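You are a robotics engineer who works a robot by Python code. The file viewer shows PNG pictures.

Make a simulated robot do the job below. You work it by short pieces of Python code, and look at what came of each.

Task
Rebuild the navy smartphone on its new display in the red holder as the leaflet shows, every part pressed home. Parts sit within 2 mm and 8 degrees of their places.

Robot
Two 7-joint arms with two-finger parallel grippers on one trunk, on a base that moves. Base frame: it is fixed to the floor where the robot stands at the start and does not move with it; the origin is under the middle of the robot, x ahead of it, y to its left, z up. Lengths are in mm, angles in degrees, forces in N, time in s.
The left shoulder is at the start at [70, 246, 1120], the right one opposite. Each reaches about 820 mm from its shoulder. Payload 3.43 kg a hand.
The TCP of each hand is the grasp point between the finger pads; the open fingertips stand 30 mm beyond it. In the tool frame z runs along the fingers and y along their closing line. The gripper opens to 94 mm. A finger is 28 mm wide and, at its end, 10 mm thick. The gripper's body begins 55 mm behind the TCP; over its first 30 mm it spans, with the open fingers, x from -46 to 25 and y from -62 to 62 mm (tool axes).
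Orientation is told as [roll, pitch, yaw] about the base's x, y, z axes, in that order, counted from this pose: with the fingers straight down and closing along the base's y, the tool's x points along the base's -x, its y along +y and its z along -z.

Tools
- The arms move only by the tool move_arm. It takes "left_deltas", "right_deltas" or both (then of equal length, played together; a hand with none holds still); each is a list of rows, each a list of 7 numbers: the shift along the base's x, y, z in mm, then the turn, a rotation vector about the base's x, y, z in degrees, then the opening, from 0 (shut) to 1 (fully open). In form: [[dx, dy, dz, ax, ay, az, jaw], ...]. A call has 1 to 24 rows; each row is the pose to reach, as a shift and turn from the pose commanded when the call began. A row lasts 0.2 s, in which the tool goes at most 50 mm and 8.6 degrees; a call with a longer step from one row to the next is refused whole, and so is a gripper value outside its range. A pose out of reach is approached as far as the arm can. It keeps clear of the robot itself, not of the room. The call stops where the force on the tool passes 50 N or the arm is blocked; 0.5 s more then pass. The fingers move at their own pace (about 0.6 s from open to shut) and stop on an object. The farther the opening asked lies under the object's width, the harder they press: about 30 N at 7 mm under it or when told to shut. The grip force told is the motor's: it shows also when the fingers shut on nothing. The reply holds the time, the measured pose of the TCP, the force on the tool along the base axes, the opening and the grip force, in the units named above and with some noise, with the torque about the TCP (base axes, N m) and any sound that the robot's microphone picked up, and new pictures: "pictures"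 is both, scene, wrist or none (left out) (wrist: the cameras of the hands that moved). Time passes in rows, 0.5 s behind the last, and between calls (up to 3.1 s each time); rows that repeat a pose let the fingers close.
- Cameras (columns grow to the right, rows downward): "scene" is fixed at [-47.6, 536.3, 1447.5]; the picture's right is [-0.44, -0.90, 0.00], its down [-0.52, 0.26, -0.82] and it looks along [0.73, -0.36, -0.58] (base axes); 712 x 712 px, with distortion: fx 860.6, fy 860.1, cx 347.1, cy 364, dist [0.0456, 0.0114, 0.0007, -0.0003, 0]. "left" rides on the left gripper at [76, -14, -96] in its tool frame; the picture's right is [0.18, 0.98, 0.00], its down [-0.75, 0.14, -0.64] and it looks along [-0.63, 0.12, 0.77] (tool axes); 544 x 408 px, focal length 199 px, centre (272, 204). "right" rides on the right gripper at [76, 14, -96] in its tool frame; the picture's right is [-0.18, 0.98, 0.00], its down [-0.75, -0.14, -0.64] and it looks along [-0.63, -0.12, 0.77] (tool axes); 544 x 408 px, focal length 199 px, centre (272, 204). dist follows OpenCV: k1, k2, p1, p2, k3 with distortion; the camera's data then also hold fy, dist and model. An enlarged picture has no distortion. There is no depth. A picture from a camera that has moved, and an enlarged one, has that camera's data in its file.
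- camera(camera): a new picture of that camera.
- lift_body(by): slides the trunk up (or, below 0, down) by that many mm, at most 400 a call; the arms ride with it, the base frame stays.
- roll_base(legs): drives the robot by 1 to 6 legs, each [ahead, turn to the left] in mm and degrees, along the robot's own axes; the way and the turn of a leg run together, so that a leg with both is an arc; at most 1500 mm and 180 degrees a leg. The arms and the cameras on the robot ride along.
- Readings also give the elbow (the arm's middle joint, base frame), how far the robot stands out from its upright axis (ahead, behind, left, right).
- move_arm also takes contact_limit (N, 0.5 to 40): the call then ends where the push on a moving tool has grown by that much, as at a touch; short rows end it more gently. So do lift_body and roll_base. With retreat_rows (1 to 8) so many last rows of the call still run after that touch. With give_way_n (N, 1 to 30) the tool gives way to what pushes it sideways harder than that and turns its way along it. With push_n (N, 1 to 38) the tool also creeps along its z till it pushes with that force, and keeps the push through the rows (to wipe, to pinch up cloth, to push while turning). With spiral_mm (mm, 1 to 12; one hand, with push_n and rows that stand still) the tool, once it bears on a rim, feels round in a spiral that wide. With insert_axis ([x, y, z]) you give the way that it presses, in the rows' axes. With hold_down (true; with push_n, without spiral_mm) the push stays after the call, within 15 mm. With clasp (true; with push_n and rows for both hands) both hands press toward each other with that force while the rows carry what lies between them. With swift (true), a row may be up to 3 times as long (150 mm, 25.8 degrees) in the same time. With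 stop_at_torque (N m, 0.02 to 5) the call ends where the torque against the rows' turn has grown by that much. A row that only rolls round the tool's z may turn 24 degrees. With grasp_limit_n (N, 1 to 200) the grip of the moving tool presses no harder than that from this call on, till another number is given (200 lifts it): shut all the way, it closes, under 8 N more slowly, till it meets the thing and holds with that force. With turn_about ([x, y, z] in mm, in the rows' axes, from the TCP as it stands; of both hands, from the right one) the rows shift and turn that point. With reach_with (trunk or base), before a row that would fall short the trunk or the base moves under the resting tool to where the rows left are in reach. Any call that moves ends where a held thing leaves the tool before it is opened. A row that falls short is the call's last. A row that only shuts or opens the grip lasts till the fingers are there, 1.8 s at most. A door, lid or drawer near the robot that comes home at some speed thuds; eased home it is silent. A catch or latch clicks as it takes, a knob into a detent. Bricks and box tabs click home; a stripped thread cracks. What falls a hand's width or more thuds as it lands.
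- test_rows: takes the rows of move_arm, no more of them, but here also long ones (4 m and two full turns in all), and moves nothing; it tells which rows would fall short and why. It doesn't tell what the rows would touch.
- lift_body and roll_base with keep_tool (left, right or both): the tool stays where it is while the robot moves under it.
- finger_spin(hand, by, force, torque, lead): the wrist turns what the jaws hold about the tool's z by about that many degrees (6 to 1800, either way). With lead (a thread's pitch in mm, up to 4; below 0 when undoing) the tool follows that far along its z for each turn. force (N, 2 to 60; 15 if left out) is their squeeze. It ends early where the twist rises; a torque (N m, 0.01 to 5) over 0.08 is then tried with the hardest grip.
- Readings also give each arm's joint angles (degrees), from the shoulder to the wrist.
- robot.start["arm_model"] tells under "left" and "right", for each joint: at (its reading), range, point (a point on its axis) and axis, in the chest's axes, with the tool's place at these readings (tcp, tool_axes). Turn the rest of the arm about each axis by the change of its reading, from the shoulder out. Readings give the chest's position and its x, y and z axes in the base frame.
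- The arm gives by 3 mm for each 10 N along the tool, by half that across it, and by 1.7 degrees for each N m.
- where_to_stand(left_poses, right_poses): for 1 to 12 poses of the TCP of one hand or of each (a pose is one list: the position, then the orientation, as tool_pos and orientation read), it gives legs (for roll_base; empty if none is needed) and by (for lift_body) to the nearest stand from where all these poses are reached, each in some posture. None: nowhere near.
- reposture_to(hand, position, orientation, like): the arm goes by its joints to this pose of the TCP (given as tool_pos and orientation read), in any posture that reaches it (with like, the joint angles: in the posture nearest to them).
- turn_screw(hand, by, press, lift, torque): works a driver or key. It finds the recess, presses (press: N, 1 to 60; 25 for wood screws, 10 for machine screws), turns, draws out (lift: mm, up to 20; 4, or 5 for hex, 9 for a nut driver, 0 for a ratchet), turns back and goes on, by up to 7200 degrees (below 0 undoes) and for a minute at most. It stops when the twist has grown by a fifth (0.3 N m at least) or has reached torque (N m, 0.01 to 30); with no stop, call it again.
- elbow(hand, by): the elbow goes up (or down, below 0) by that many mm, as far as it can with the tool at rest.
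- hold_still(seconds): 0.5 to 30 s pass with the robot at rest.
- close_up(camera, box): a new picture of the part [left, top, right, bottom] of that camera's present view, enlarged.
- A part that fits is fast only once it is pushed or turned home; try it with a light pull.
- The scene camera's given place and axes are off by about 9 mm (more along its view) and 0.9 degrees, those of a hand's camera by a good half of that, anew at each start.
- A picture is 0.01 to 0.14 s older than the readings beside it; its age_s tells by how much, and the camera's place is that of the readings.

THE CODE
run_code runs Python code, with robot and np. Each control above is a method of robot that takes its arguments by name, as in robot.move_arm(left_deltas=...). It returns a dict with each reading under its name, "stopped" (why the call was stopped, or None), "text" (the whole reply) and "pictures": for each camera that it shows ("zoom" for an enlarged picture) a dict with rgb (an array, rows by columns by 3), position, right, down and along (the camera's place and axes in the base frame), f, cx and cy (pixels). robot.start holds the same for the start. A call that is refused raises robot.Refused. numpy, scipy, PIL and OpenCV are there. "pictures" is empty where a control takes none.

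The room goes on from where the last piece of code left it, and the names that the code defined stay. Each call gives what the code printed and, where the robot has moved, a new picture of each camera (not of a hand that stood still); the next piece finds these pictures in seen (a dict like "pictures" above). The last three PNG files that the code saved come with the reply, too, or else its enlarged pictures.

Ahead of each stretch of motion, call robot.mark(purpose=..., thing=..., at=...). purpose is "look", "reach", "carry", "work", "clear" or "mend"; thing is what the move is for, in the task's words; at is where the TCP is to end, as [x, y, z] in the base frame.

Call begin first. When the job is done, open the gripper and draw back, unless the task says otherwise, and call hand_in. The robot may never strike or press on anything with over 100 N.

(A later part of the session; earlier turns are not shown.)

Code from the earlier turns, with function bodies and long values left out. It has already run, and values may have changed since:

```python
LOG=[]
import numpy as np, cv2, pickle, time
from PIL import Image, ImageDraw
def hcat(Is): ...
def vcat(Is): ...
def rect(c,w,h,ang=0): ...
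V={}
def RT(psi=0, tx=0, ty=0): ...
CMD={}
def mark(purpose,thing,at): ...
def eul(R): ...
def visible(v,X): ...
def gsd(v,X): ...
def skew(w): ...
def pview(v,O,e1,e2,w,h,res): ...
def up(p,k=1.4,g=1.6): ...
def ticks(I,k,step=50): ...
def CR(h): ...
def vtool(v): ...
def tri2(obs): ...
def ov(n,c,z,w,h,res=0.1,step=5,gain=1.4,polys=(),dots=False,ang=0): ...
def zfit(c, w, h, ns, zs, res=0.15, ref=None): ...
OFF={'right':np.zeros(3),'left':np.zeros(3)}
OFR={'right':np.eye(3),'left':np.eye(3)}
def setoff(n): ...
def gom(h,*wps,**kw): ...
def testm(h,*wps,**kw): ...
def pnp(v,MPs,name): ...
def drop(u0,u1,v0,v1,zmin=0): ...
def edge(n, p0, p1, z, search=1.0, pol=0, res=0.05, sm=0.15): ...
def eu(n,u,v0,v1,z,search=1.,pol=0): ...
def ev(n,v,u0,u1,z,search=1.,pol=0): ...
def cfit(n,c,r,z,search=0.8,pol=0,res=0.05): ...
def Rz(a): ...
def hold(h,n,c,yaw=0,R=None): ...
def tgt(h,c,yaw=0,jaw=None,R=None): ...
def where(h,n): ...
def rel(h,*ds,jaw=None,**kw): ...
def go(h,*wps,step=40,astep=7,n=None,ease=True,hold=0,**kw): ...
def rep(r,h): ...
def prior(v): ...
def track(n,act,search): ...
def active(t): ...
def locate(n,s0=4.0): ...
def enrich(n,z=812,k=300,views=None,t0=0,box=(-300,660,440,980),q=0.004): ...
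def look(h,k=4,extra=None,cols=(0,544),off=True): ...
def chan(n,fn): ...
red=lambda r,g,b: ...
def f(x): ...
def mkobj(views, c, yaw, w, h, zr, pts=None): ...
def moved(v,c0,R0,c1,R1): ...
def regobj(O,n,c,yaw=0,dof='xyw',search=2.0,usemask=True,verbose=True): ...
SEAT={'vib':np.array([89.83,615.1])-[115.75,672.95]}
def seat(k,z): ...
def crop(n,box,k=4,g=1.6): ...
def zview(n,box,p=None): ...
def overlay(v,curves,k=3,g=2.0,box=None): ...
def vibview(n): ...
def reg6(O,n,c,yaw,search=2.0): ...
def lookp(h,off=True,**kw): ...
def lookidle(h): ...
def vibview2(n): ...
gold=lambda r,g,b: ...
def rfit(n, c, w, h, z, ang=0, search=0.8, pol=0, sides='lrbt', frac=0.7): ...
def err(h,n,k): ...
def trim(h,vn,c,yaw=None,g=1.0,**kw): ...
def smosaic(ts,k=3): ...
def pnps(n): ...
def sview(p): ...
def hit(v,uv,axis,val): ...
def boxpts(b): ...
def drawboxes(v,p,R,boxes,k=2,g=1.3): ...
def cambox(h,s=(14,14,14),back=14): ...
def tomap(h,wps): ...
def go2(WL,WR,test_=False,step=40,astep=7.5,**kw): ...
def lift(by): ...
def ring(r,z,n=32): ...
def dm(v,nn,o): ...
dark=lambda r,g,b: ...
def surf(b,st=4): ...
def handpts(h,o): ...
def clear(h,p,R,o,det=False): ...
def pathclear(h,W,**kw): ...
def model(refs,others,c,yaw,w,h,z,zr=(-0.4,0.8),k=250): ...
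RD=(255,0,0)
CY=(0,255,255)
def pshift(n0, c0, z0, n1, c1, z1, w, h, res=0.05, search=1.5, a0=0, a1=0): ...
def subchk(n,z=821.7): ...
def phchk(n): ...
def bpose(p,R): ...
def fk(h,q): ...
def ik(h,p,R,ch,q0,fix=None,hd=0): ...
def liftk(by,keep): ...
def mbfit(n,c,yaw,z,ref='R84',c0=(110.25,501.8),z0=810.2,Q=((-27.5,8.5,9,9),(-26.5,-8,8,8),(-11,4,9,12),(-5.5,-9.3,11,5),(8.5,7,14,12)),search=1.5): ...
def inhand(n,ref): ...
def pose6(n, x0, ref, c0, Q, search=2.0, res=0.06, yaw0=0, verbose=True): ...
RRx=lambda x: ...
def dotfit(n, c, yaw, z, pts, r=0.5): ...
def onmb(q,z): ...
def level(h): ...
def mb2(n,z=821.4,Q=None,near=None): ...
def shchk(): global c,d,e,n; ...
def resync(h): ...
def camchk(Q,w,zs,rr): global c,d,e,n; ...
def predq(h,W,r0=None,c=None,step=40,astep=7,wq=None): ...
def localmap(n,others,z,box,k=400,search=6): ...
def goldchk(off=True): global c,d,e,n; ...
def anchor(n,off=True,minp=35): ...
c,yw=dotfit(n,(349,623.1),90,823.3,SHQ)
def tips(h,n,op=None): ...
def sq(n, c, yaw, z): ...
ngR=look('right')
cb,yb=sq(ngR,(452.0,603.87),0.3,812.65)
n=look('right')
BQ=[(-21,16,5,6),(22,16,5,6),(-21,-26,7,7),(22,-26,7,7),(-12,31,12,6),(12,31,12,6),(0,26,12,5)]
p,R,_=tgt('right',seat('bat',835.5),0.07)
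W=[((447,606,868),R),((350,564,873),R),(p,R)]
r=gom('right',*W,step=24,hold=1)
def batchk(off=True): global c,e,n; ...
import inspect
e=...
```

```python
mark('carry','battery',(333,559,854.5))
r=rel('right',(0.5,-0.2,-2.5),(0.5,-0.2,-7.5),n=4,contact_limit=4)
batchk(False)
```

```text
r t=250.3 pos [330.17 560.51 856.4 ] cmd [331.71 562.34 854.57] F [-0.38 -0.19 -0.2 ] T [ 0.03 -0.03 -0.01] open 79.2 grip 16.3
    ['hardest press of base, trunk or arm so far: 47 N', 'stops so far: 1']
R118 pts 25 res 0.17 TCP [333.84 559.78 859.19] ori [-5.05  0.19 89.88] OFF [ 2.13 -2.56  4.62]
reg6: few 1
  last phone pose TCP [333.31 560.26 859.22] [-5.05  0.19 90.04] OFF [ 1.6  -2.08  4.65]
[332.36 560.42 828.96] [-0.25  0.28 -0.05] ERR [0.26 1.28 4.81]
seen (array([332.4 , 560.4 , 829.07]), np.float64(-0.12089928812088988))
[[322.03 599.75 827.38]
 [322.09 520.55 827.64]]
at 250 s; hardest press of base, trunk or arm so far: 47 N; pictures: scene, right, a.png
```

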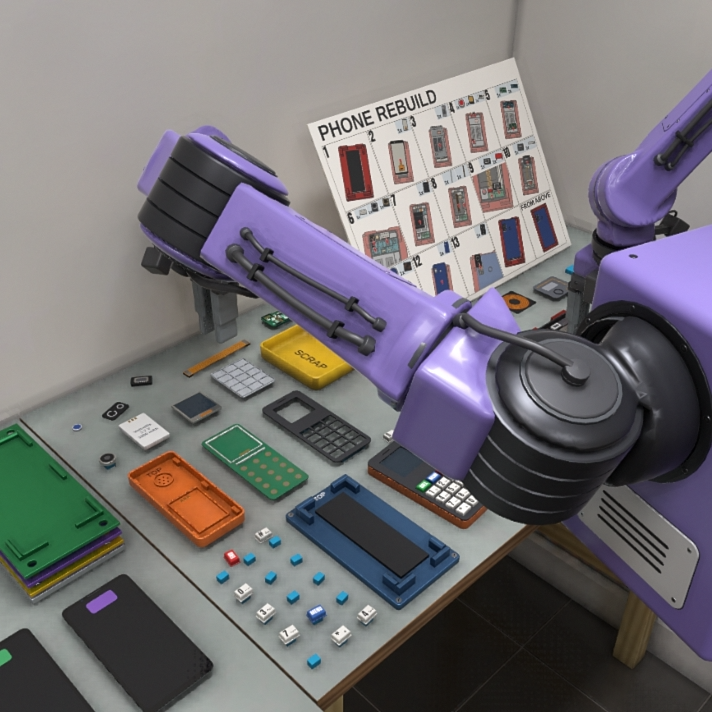

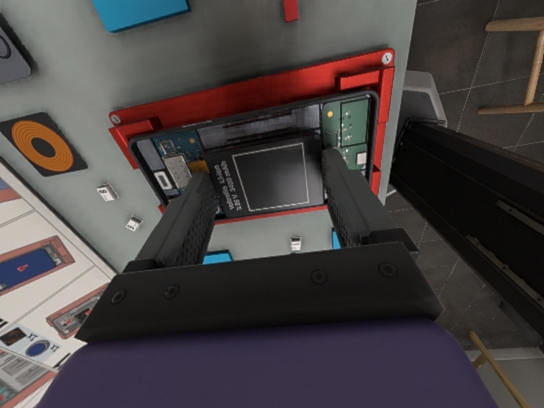

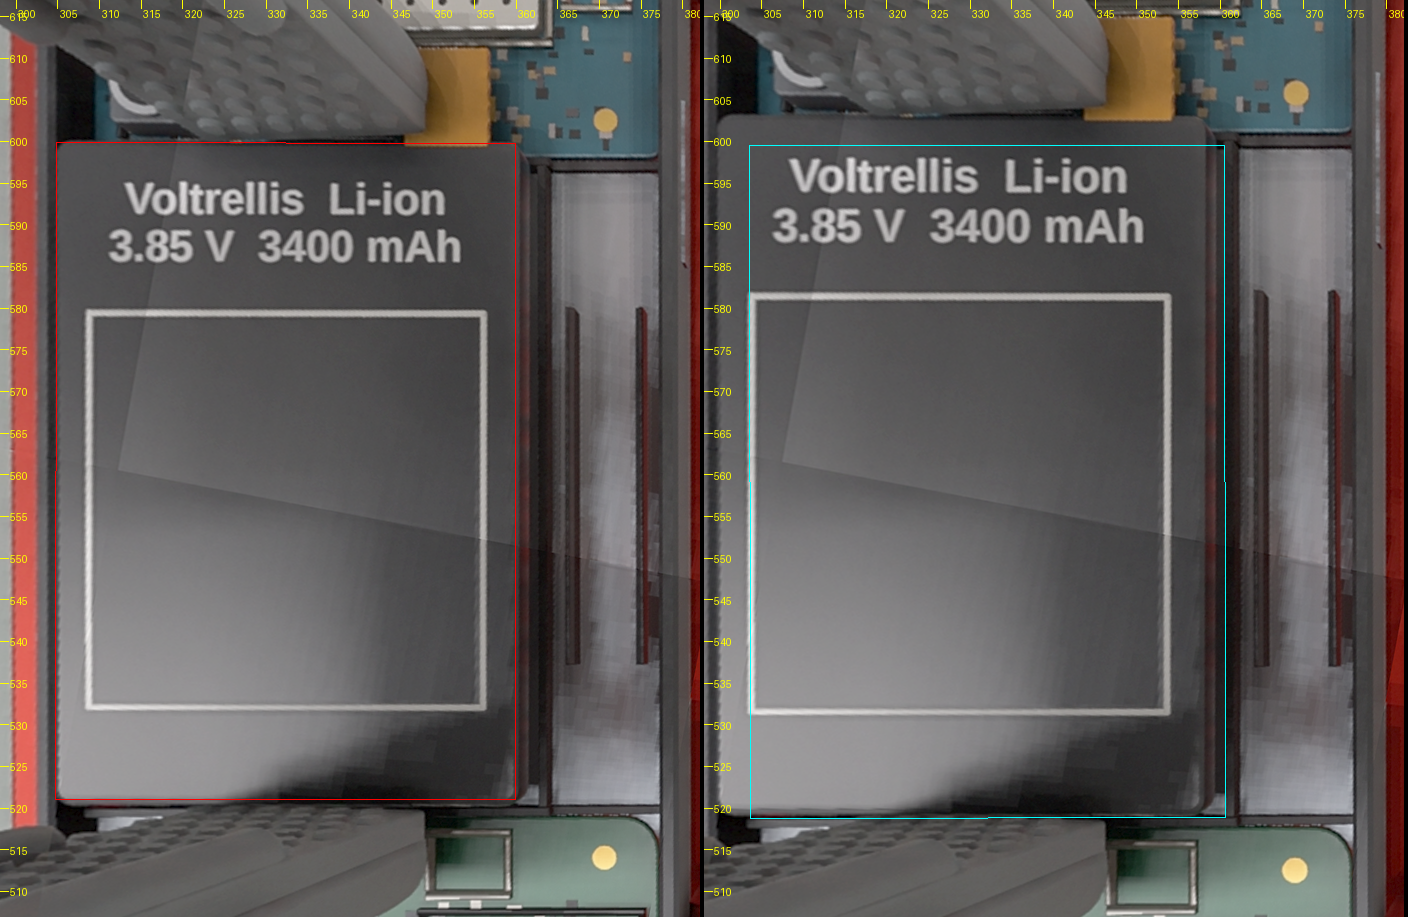

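```python
r=rel('right',(-0.15,-1.2,-0.7),(-0.15,-1.2,-2.0),n=2,contact_limit=4)
batchk(False)
```

```text
r t=251.2 pos [330.4  559.27 854.8 ] cmd [331.56 561.14 852.57] F [0.03 0.41 0.3 ] T [-0.04 -0.02 -0.03] open 79.2 grip 15.9
    ['hardest press of base, trunk or arm so far: 47 N', 'stops so far: 1']
R119 pts 24 res 0.17 TCP [333.41 558.27 857.  ] ori [-5.09  0.28 89.92] OFF [ 1.85 -2.87  4.43]
reg6: few 1
  last phone pose TCP [332.88 558.75 857.03] [-5.09  0.28 90.08] OFF [ 1.32 -2.39  4.46]
[331.95 558.86 826.76] [-0.35  0.23 -0.01] ERR [-0.16 -0.28  2.61]
seen (array([331.99, 558.84, 826.87]), np.float64(-0.09468650527429814))
[[321.59 598.18 825.11]
 [321.71 518.98 825.5 ]]
at 251 s; hardest press of base, trunk or arm so far: 47 N; pictures: scene, a.png
```

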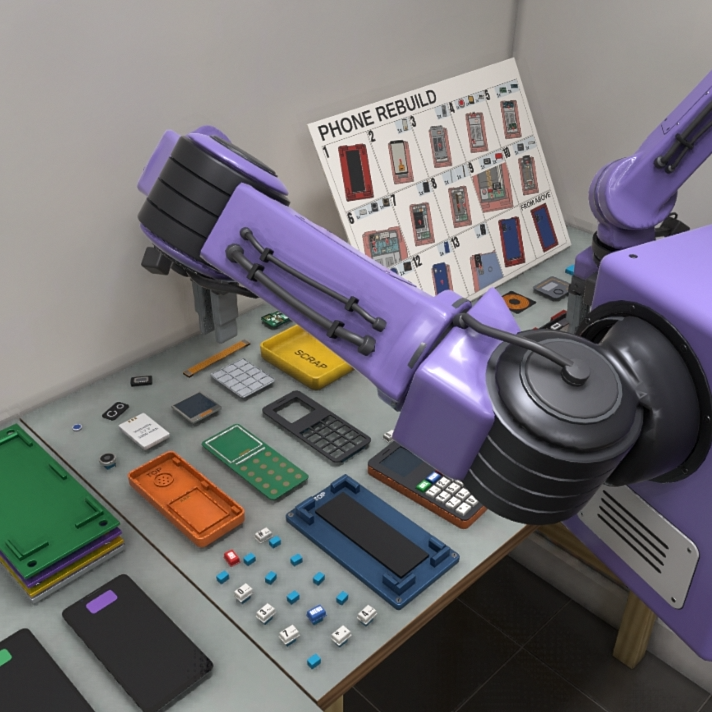

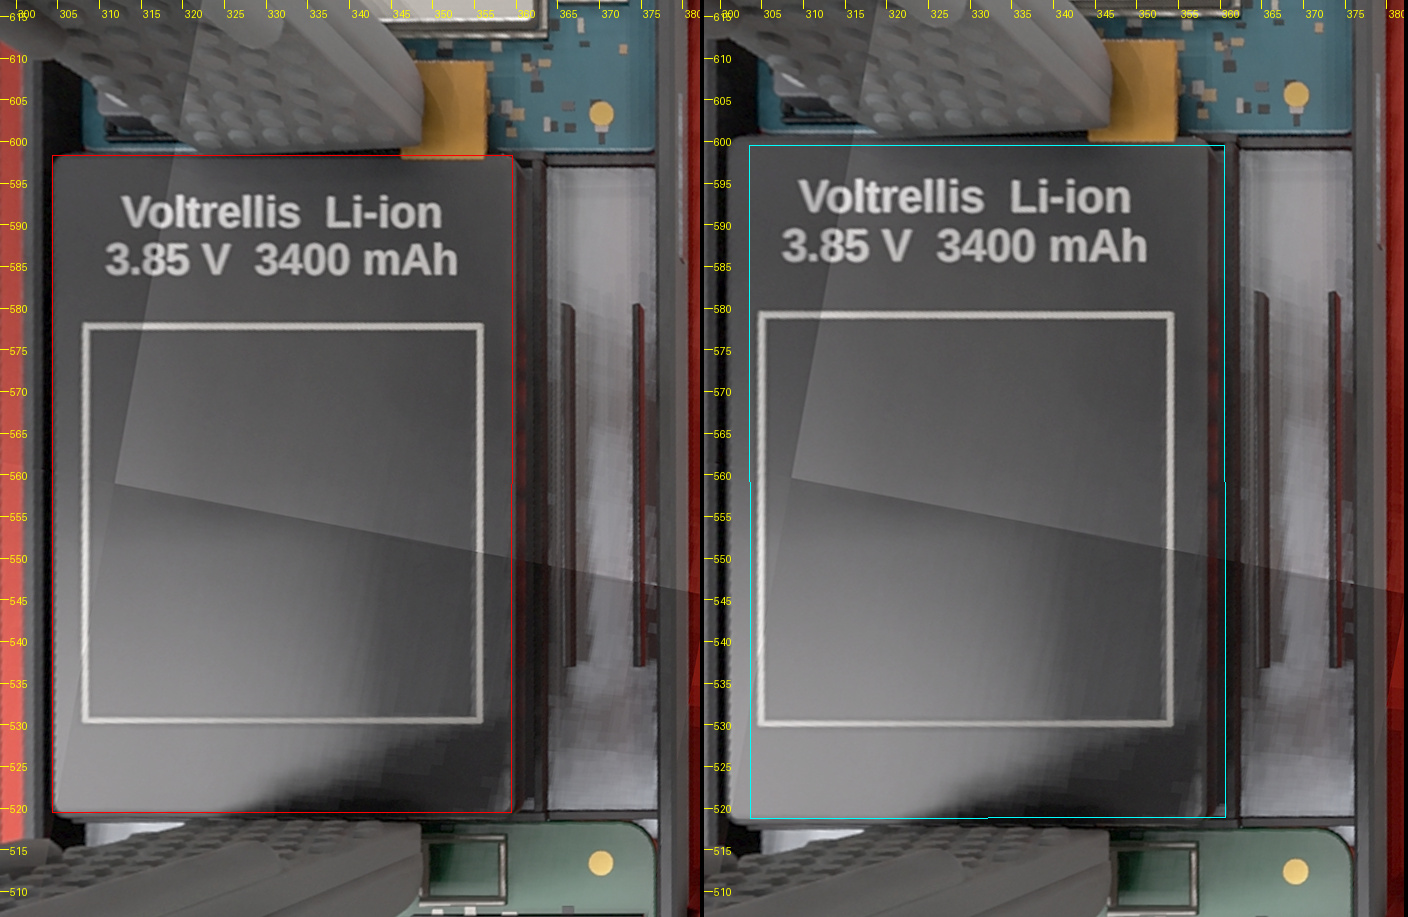

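```python
r=rel('right',(0.1,0.1,-2.6),n=3,contact_limit=3)
batchk(False)
```

```text
r t=252.5 pos [330.84 559.03 854.5 ] cmd [331.51 561.09 853.91] F [ 0.41 -0.34 -0.4 ] T [ 0.03 -0.02 -0.01] open 79.2 grip 16.5
    ['hardest press of base, trunk or arm so far: 47 N', 'stops so far: 1', "stopped in row 3 (right hand): the force on the tool changed by as much as was asked; the commanded pose now lies on the row's line, as far along as the tool got"]
R120 pts 24 res 0.19 TCP [333.46 558.32 855.92] ori [-5.06  0.17 89.91] OFF [ 1.95 -2.77  2.01]
reg6: few 1
  last phone pose TCP [332.93 558.8  855.95] [-5.06  0.17 90.07] OFF [ 1.42 -2.29  2.04]
[331.99 558.97 825.68] [-0.24  0.27 -0.03] ERR [-0.12 -0.17  1.53]
seen (array([332.  , 558.94, 825.93]), np.float64(-0.11757224421456273))
[[321.63 598.29 824.12]
 [321.73 519.09 824.35]]
at 252 s; hardest press of base, trunk or arm so far: 47 N; pictures: scene, a.png
```

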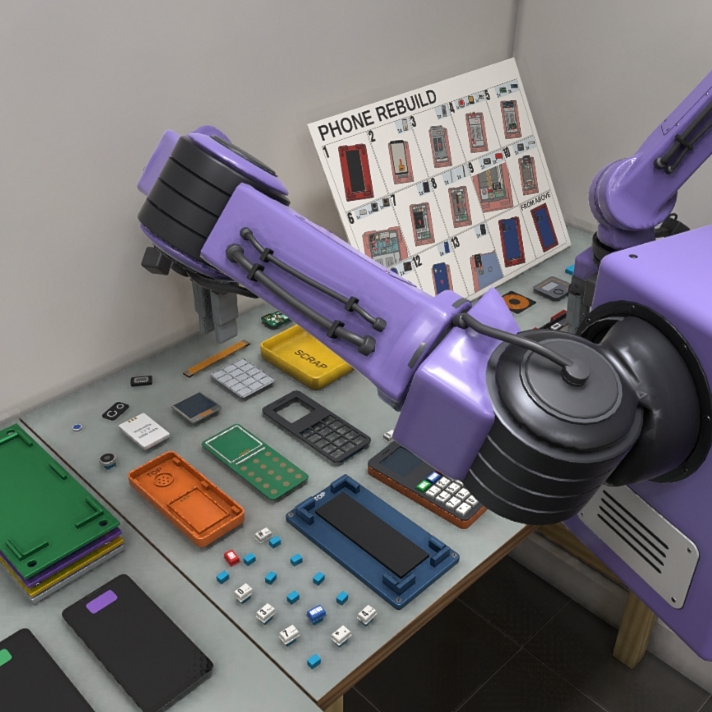

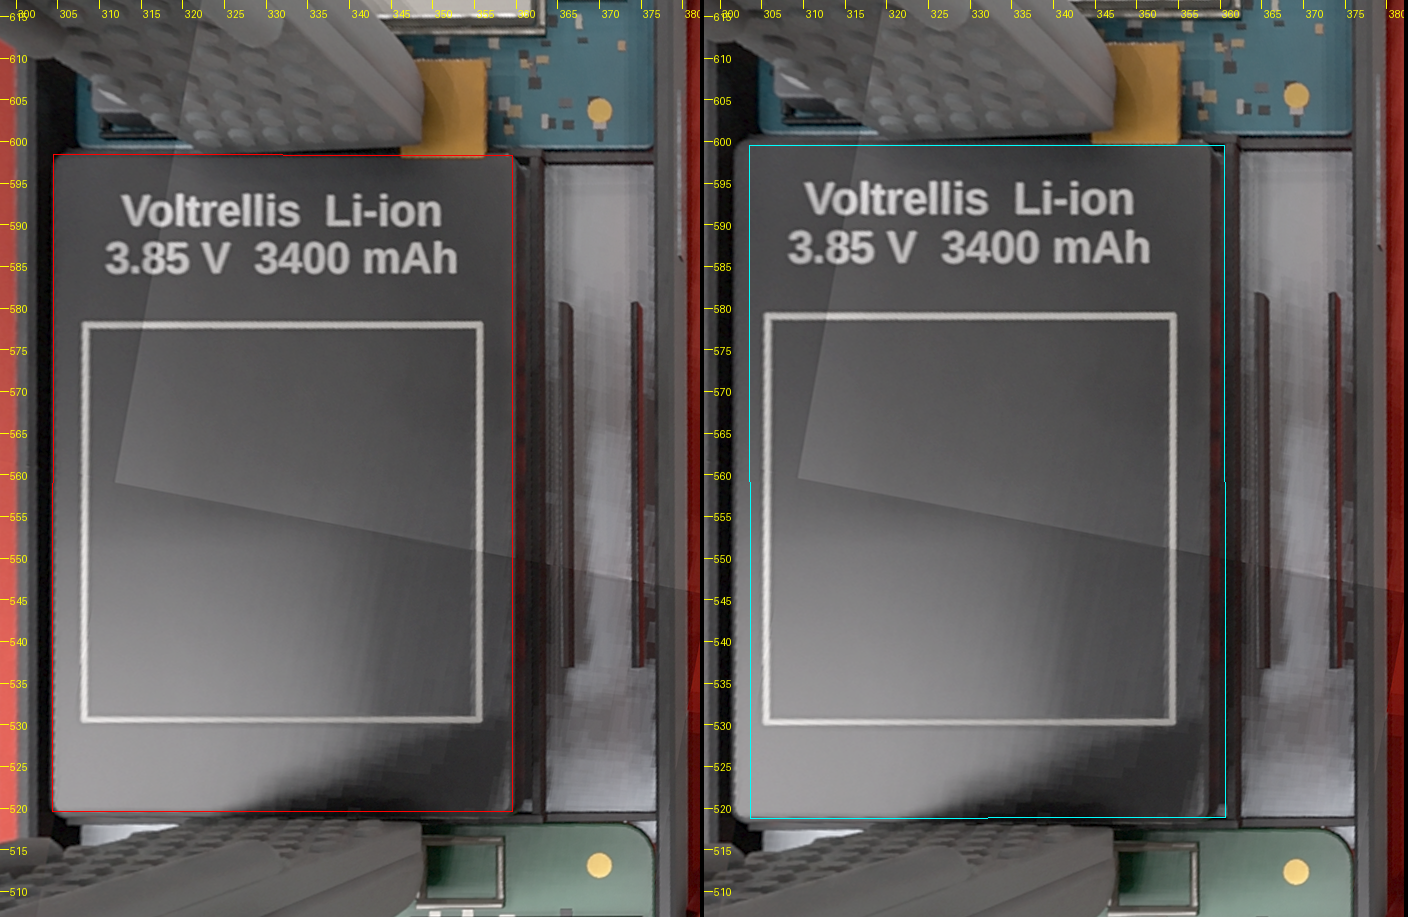

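```python
mark('clear','battery',(332.5,559,862))
OFF['right']=np.array([1.4,-2.5,4.2])
c0=CMD['right']['p'].copy()
r=go('right',(c0+[0,0,-0.6],None,84),n=1,hold=1,grasp_limit_n=200)
print(r['right_opening'])
p,R=vtool(V[n])
W=[((333,558.9,863.5),RT(90,0,3),84),((332.3,559,863),RT(90),0)]
testm('right',*W,n=4,hold=2)
r=gom('right',*W,n=4,hold=2)
n=lookp('right');print(sq(n,(332,554.4),0,825.6))
ov(n,(340,565),825,84,120,0.12,5,1.5,polys=[(rect(seat('bat',0)[:2],55.1,78.8,0.07),CY)]).save('a.png')
```

```text
r t=253.1 pos [330.81 559.25 854.5 ] cmd [331.51 561.09 853.31] F [ 0.63  0.64 -0.4 ] T [ 0.01  0.03 -0.02] open 84.0 grip 0.0
    ['hardest press of base, trunk or arm so far: 47 N', 'stops so far: 1']
84.0
6 every row is in reach
r t=254.3 pos [330.31 558.36 857.7 ] cmd [330.9 561.5 858.8] F [0.13 0.06 0.  ] T [-0.01 -0.02 -0.01] open 0.2 grip 23.2
    ['hardest press of base, trunk or arm so far: 47 N', 'stops so far: 1']
R121 pts 25 res 0.23 TCP [333.32 558.07 861.07] ori [ 0.08  0.06 90.06] OFF [ 2.42 -3.43  2.27]
reg6: few 1
  last phone pose TCP [332.79 558.55 861.1 ] [ 0.08  0.06 90.22] OFF [ 1.89 -2.95  2.3 ]
(array([331.93, 558.79, 825.6 ]), np.float64(0.5146888000890613))
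at 254 s; hardest press of base, trunk or arm so far: 47 N; pictures: scene, right, a.png
```

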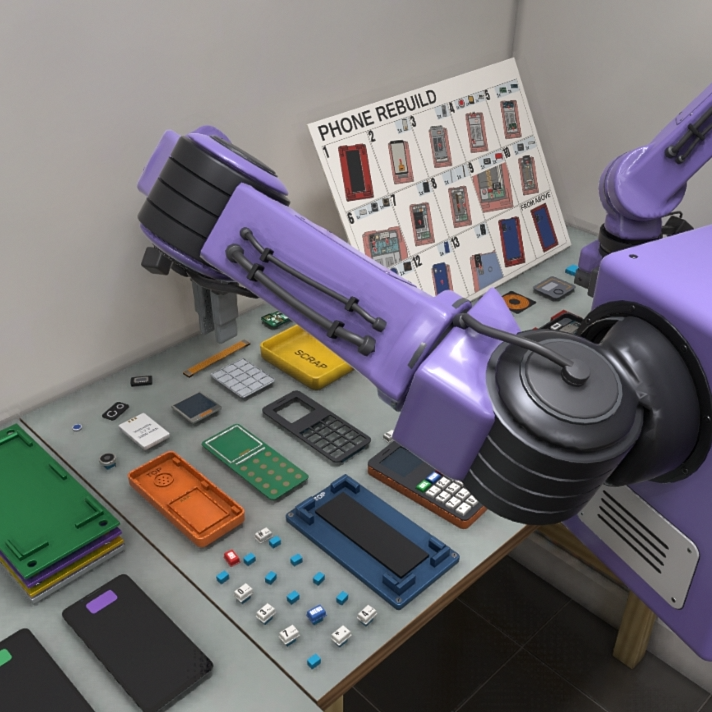

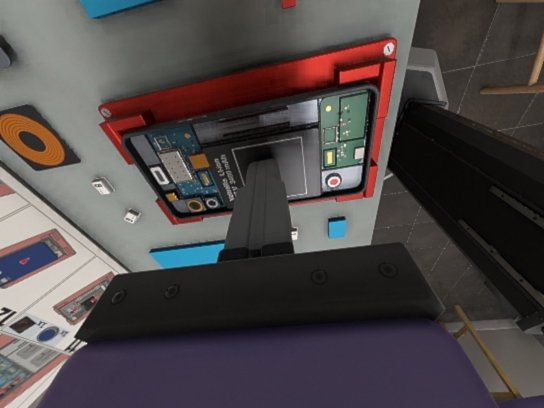

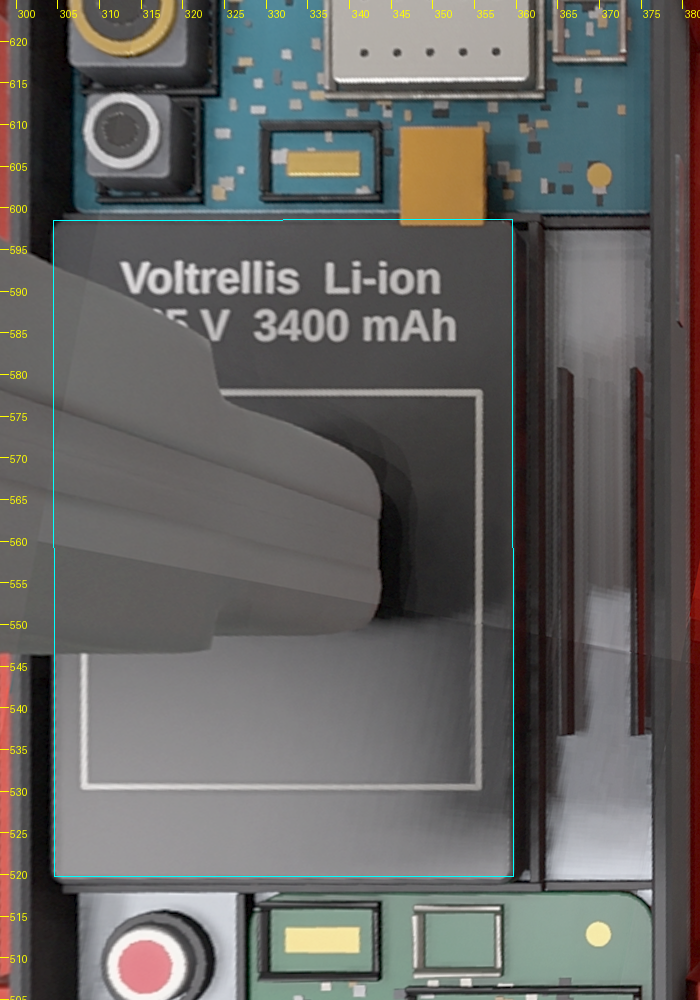

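```python
mark('work','battery',(332.5,559,854.8))
r=rel('right',(-0.3,0.3,-4.5),(-0.3,0.3,-12.5),n=6,contact_limit=16)
n=lookp('right',off=False);print(sq(n,(332,554.4),0,824.6),tips('right',n)[:,2])
ov(n,(340,565),824.5,84,120,0.12,5,1.5,polys=[(rect(seat('bat',0)[:2],55.1,78.8,0.07),CY)]).save('a.png')
```

```text
r t=256.3 pos [329.1 559.8 851. ] cmd [330.6 561.8 850.4] F [0.79 0.16 1.1 ] T [-0.04 -0.03  0.02] open 0.2 grip 23.5
    ['heard: snap', 'hardest press of base, trunk or arm so far: 47 N', 'stops so far: 1', "stopped in row 6 (right hand): the force on the tool changed by as much as was asked; the commanded pose now lies on the row's line, as far along as the tool got"]
R122 pts 25 res 0.25 TCP [331.99 559.21 855.08] ori [-0.23  0.04 89.97] OFF [ 1.39 -2.59  4.68]
reg6: few 2
  last phone pose TCP [331.46 559.69 855.11] [-0.23  0.04 90.13] OFF [ 0.86 -2.11  4.71]
(array([331.69, 559.09, 824.25]), np.float64(0.06345503460397596)) [824.45 824.57 824.45 824.57]
at 256 s; hardest press of base, trunk or arm so far: 47 N; pictures: scene, right, a.png
```

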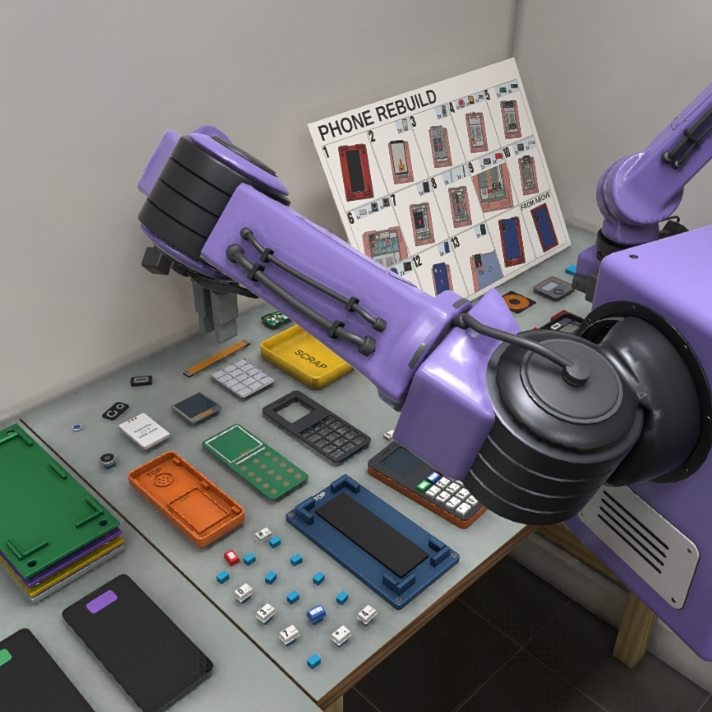

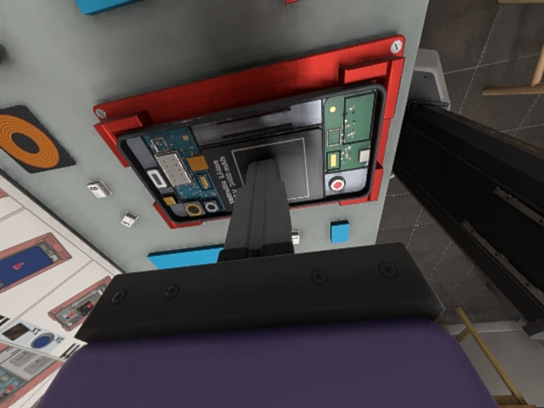

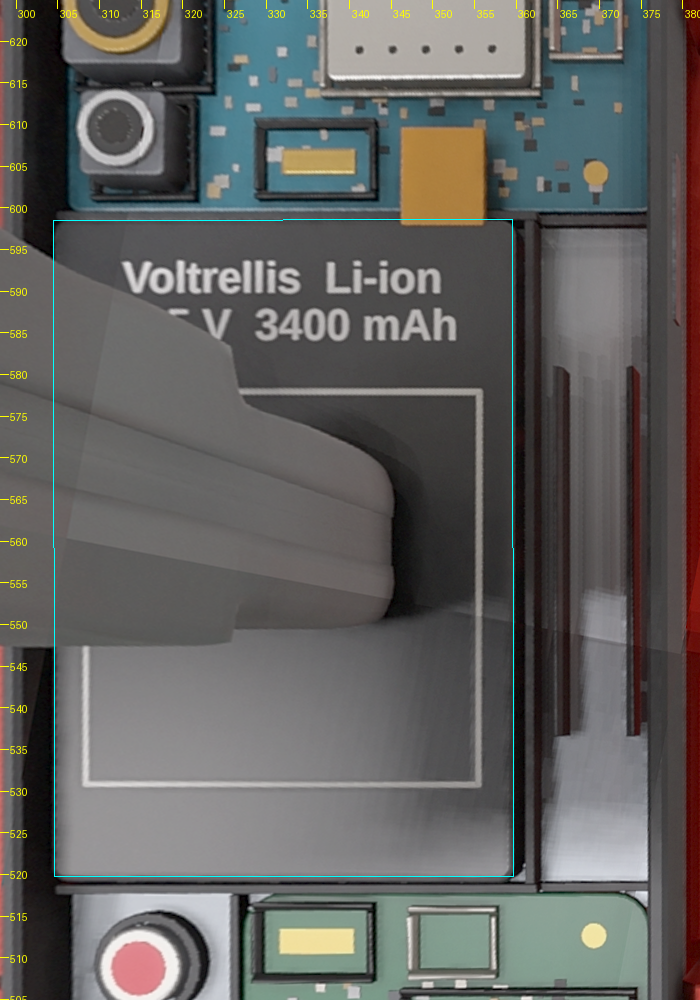

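```python
def best(X,k=6,t0=0,sep=15):
    X=np.array(X,float);L=[]
    for a,v in V.items():
        if 'img' in v and 'o' in v and v.get('t',0)>=t0:
            try:
                if visible(v,X)[0]: L.append((float(np.ravel(gsd(v,X))[0]),a))
            except Exception as e: pass
    L.sort();out=[]
    for g,a in L:
        if all(np.linalg.norm(V[a]['o']-V[b]['o'])>sep for _,b in out): out.append((round(g,3),a))
    for g,a in out[:k]: print(a,g,V[a]['o'].round(0))
    return [a for _,a in out[:k]]
vs=best((546,619,811),8)
hcat([ov(a,(546,619),811,36,120,0.12,5,1.5) for a in vs[:6]]).save('a.png')
```

```text
R96 0.103 [527. 562. 926.]
R114 0.103 [520. 590. 942.]
R107 0.138 [536. 590. 978.]
R53 0.213 [535. 822. 925.]
R63 0.242 [325. 554. 945.]
R48 0.243 [306. 555. 945.]
R109 0.245 [ 522.  583. 1123.]
R57 0.251 [339. 485. 943.]
at 256 s; hardest press of base, trunk or arm so far: 47 N; pictures: a.png
```

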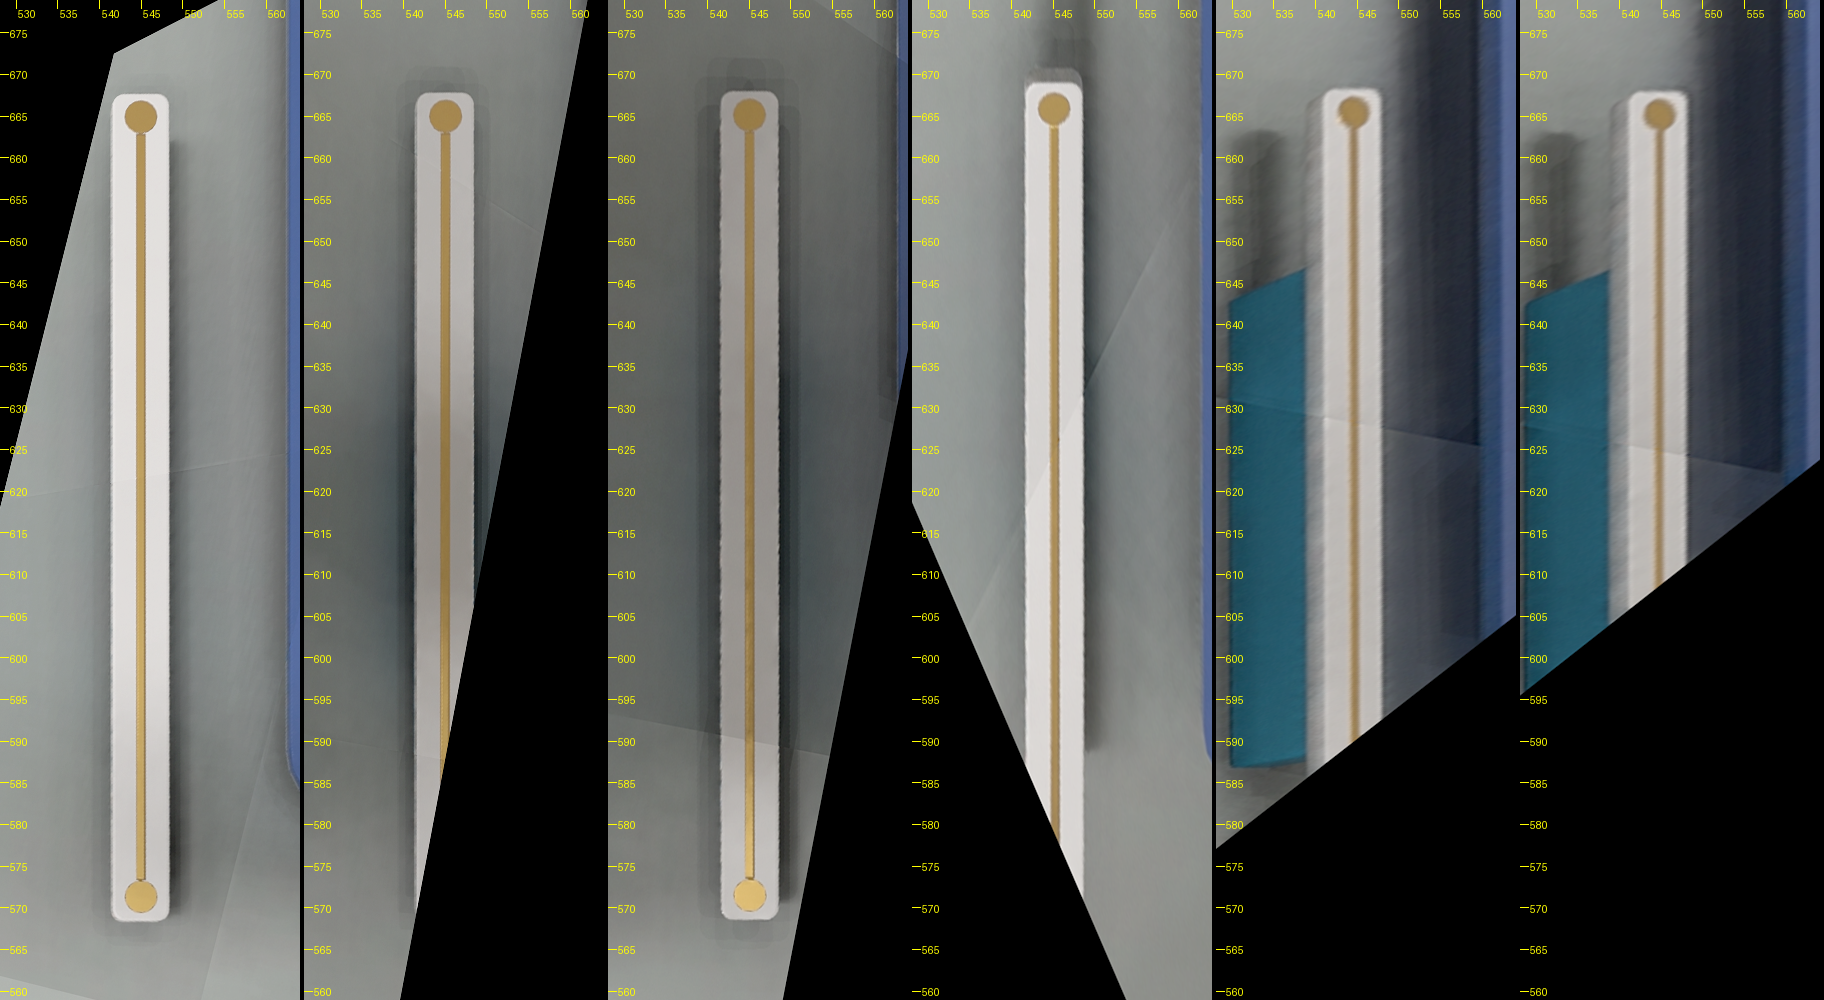

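```python
for q in ((545,665.1),(545,571.4)):
    obs=[]
    for a in vs[:8]:
        if visible(V[a],np.r_[q,811])[0]:
            f_=cfit(a,q,1.95,811,0.9)
            if f_[3]<0.12: obs.append((a,np.r_[f_[:2],811]))
            print(a,f_.round(2))
    print(tri2(obs))
for a in ('R96','R107'): print(a,rfit(a,(545,618.2),6.9,99.3,811,0,0.6))
# side profile
from_=[('R63',541.5),('R48',541.5)]
def side(a,O,e1,w,h,res=0.08):
    return pview(V[a],np.array(O,float),np.array(e1,float),np.array([0,0,1.]),w,h,res)
```

```text
R96 [544.91 664.97   1.95   0.  ]
R114 [544.99 665.06   1.97   0.  ]
R107 [544.98 665.2    1.95   0.  ]
R53 [545.06 665.93   1.95   0.01]
R63 [544.57 665.54   1.91   0.03]
R48 [544.8  665.22   1.93   0.04]
R109 [544.37 666.33   1.9    0.03]
R57 [544.8  665.36   1.91   0.03]
(array([544.94, 665.57, 810.75]), array([0.28, 0.34, 0.24, 0.14, 0.15, 0.27, 0.98, 0.14]))
R96 [544.93 571.38   1.97   0.  ]
R107 [545.04 571.54   1.99   0.01]
R109 [544.36 572.06   2.35   0.14]
(array([545.08, 571.45, 810.13]), array([0.01, 0.01]))
R96 [544.83 618.07   6.95  99.26   0.02]
R107 [544.99 618.34   6.99  99.39   0.04]
at 256 s; hardest press of base, trunk or arm so far: 47 N; pictures: none, as the robot has not moved
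```

```python
def sideimg(a,O,e1,w,h,res=0.06,g=1.6,step=2,lab=5):
    O=np.array(O,float);e1=np.array(e1,float)
    im=pview(V[a],O,e1,[0,0,-1],w,h,res);I=Image.fromarray((255*(im/255.)**(1/g)).astype(np.uint8));d=ImageDraw.Draw(I);W,H=I.size
    for z in np.arange(np.ceil((O[2]-h/2)/step)*step,O[2]+h/2,step):
        y=H/2-(z-O[2])/res;d.line([0,y,10,y],fill=(255,255,0));d.text((12,y-5),'%g'%z,fill=(255,255,0));d.line([W-10,y,W,y],fill=(255,255,0))
    s0=O@e1
    for s in np.arange(np.ceil((s0-w/2)/lab)*lab,s0+w/2,lab):
        x=W/2+(s-s0)/res;d.line([x,0,x,8],fill=(255,255,0));d.text((x-8,9),'%g'%abs(s),fill=(255,255,0))
    d.text((W/2,H-12),a,fill=(255,0,0));return I
vcat([sideimg(a,(541.5,640,808),(0,-1,0),70,16,0.05) for a in ('R63','R48','R57')]+[sideimg('R53',(545,668,808),(-1,0,0),70,16,0.05)]).save('a.png')
vs2=best((369,559,821),10,t0=V['R60']['t'])
hcat([ov(a,(368,559),822.5,26,112,0.1,5,1.5) for a in vs2[:7]]).save('b.png')
```

```text
R63 0.119 [325. 554. 945.]
R103 0.134 [329. 539. 945.]
R122 0.153 [407. 542. 948.]
R116 0.168 [400. 541. 964.]
R64 0.223 [281. 494. 974.]
R92 0.227 [284. 642. 946.]
R94 0.25 [265. 635. 945.]
L16 0.261 [236. 601. 949.]
Rz 0.286 [ 522.  583. 1124.]
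L31 0.3 [342. 702. 956.]
at 256 s; hardest press of base, trunk or arm so far: 47 N; pictures: a.png, b.png
```

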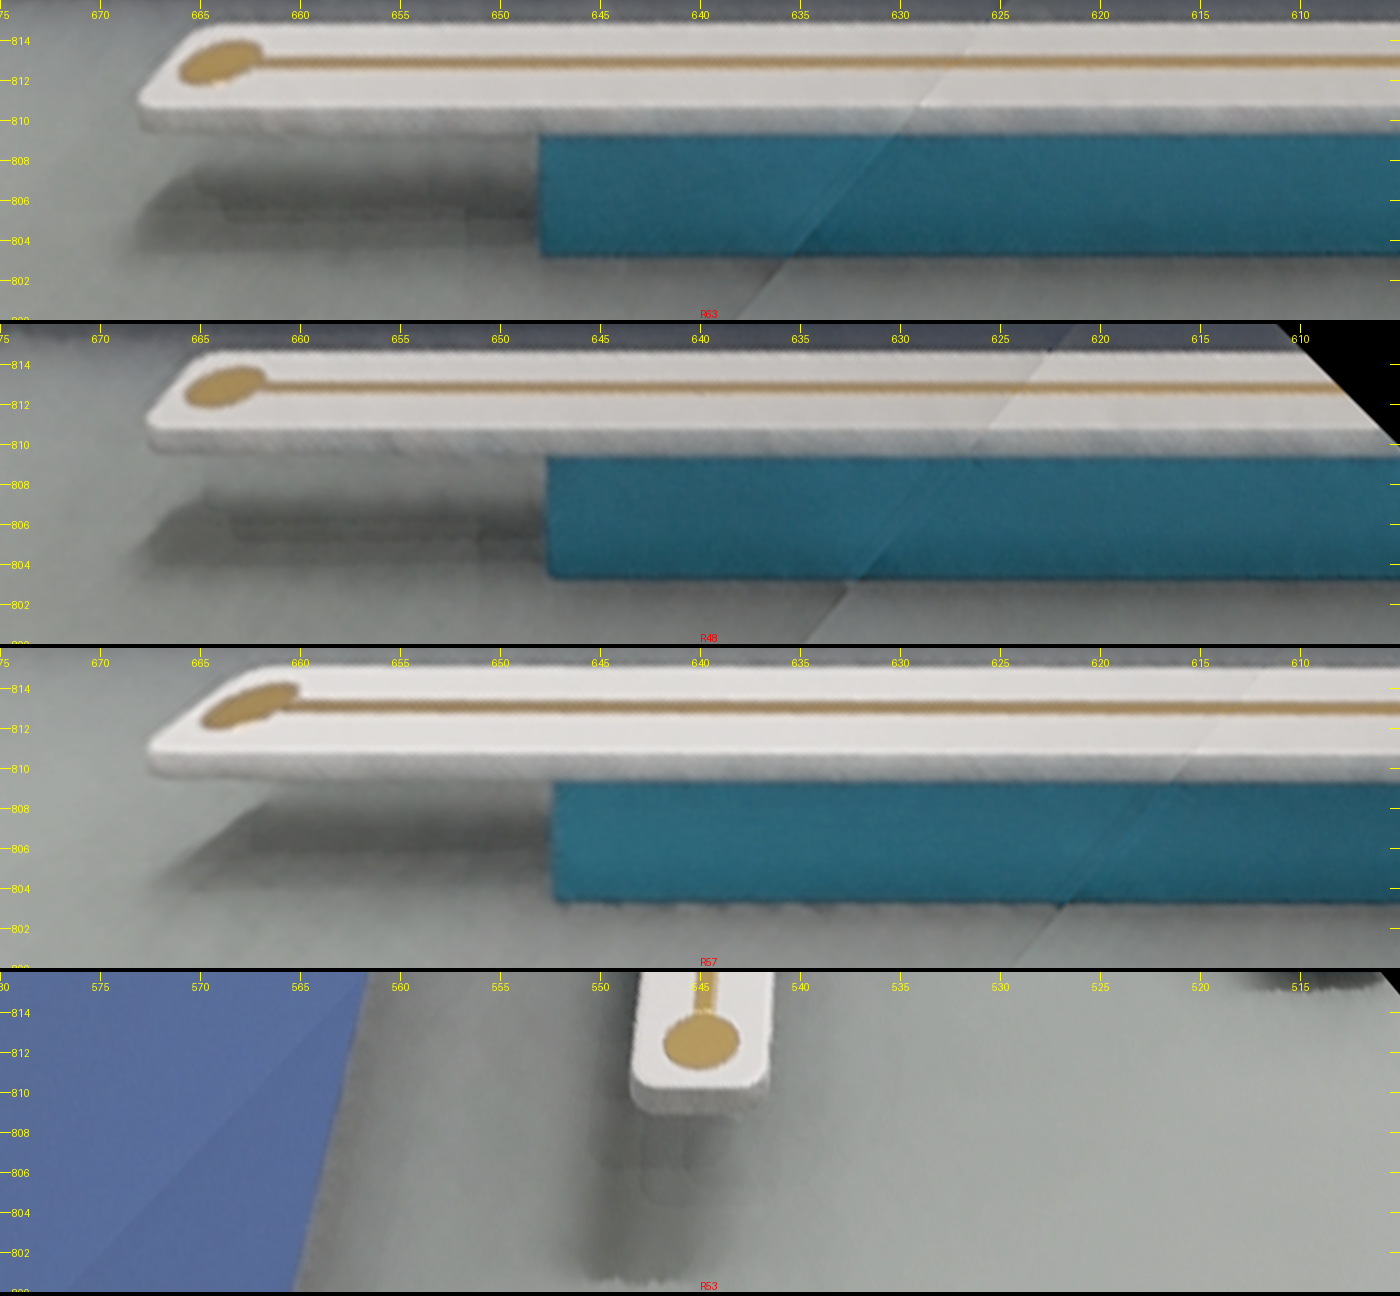

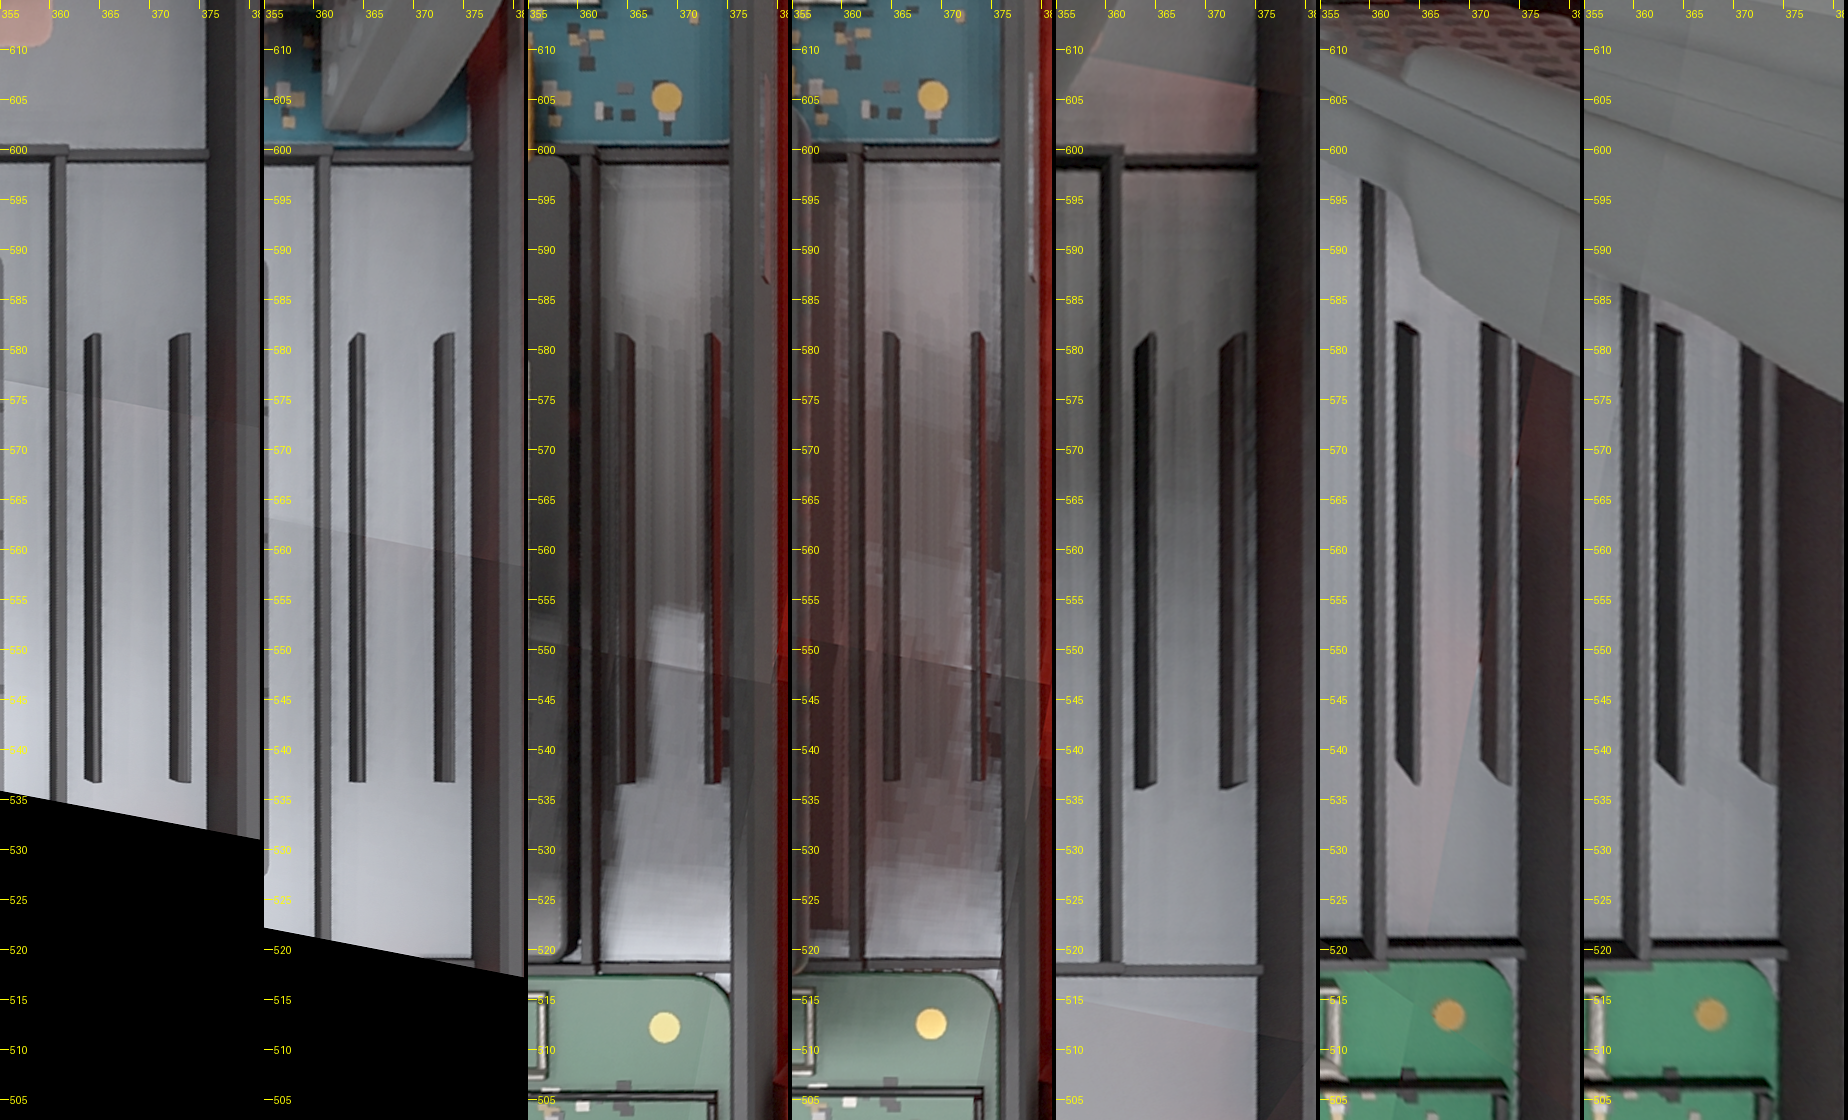

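```python
nl=look('left')
vs=best((-9,913,805),8)
vcat([ov(a,(-9,913),805,120,30,0.08,5,1.5) for a in ([nl]+[a for a in vs if a!=nl])[:4]]).save('a.png')
print(LOG[-1]['left_joint angles'],LOG[-1]['right_joint angles'])
```

```text
L38 pts 146 res 0.16 TCP [ -8.91 905.35 874.75] ori [  0.05  -0.01 -87.11] OFF [ 1.59 -5.15  4.75]
L38 0.237 [-91. 893. 970.]
L4 0.424 [-196.  853. 1017.]
L2 0.535 [ -26.  750. 1219.]
R1 0.583 [ 361.  432. 1146.]
L1 0.664 [ -57.  653. 1220.]
L0 0.881 [-106.  501. 1220.]
[109.5, 27.5, 46.1, 61.7, -32.5, -83.4, -26.1] [144.7, 15.5, 23.6, 125.6, -38.1, -40.8, -40.6]
at 256 s; hardest press of base, trunk or arm so far: 47 N; pictures: a.png
```

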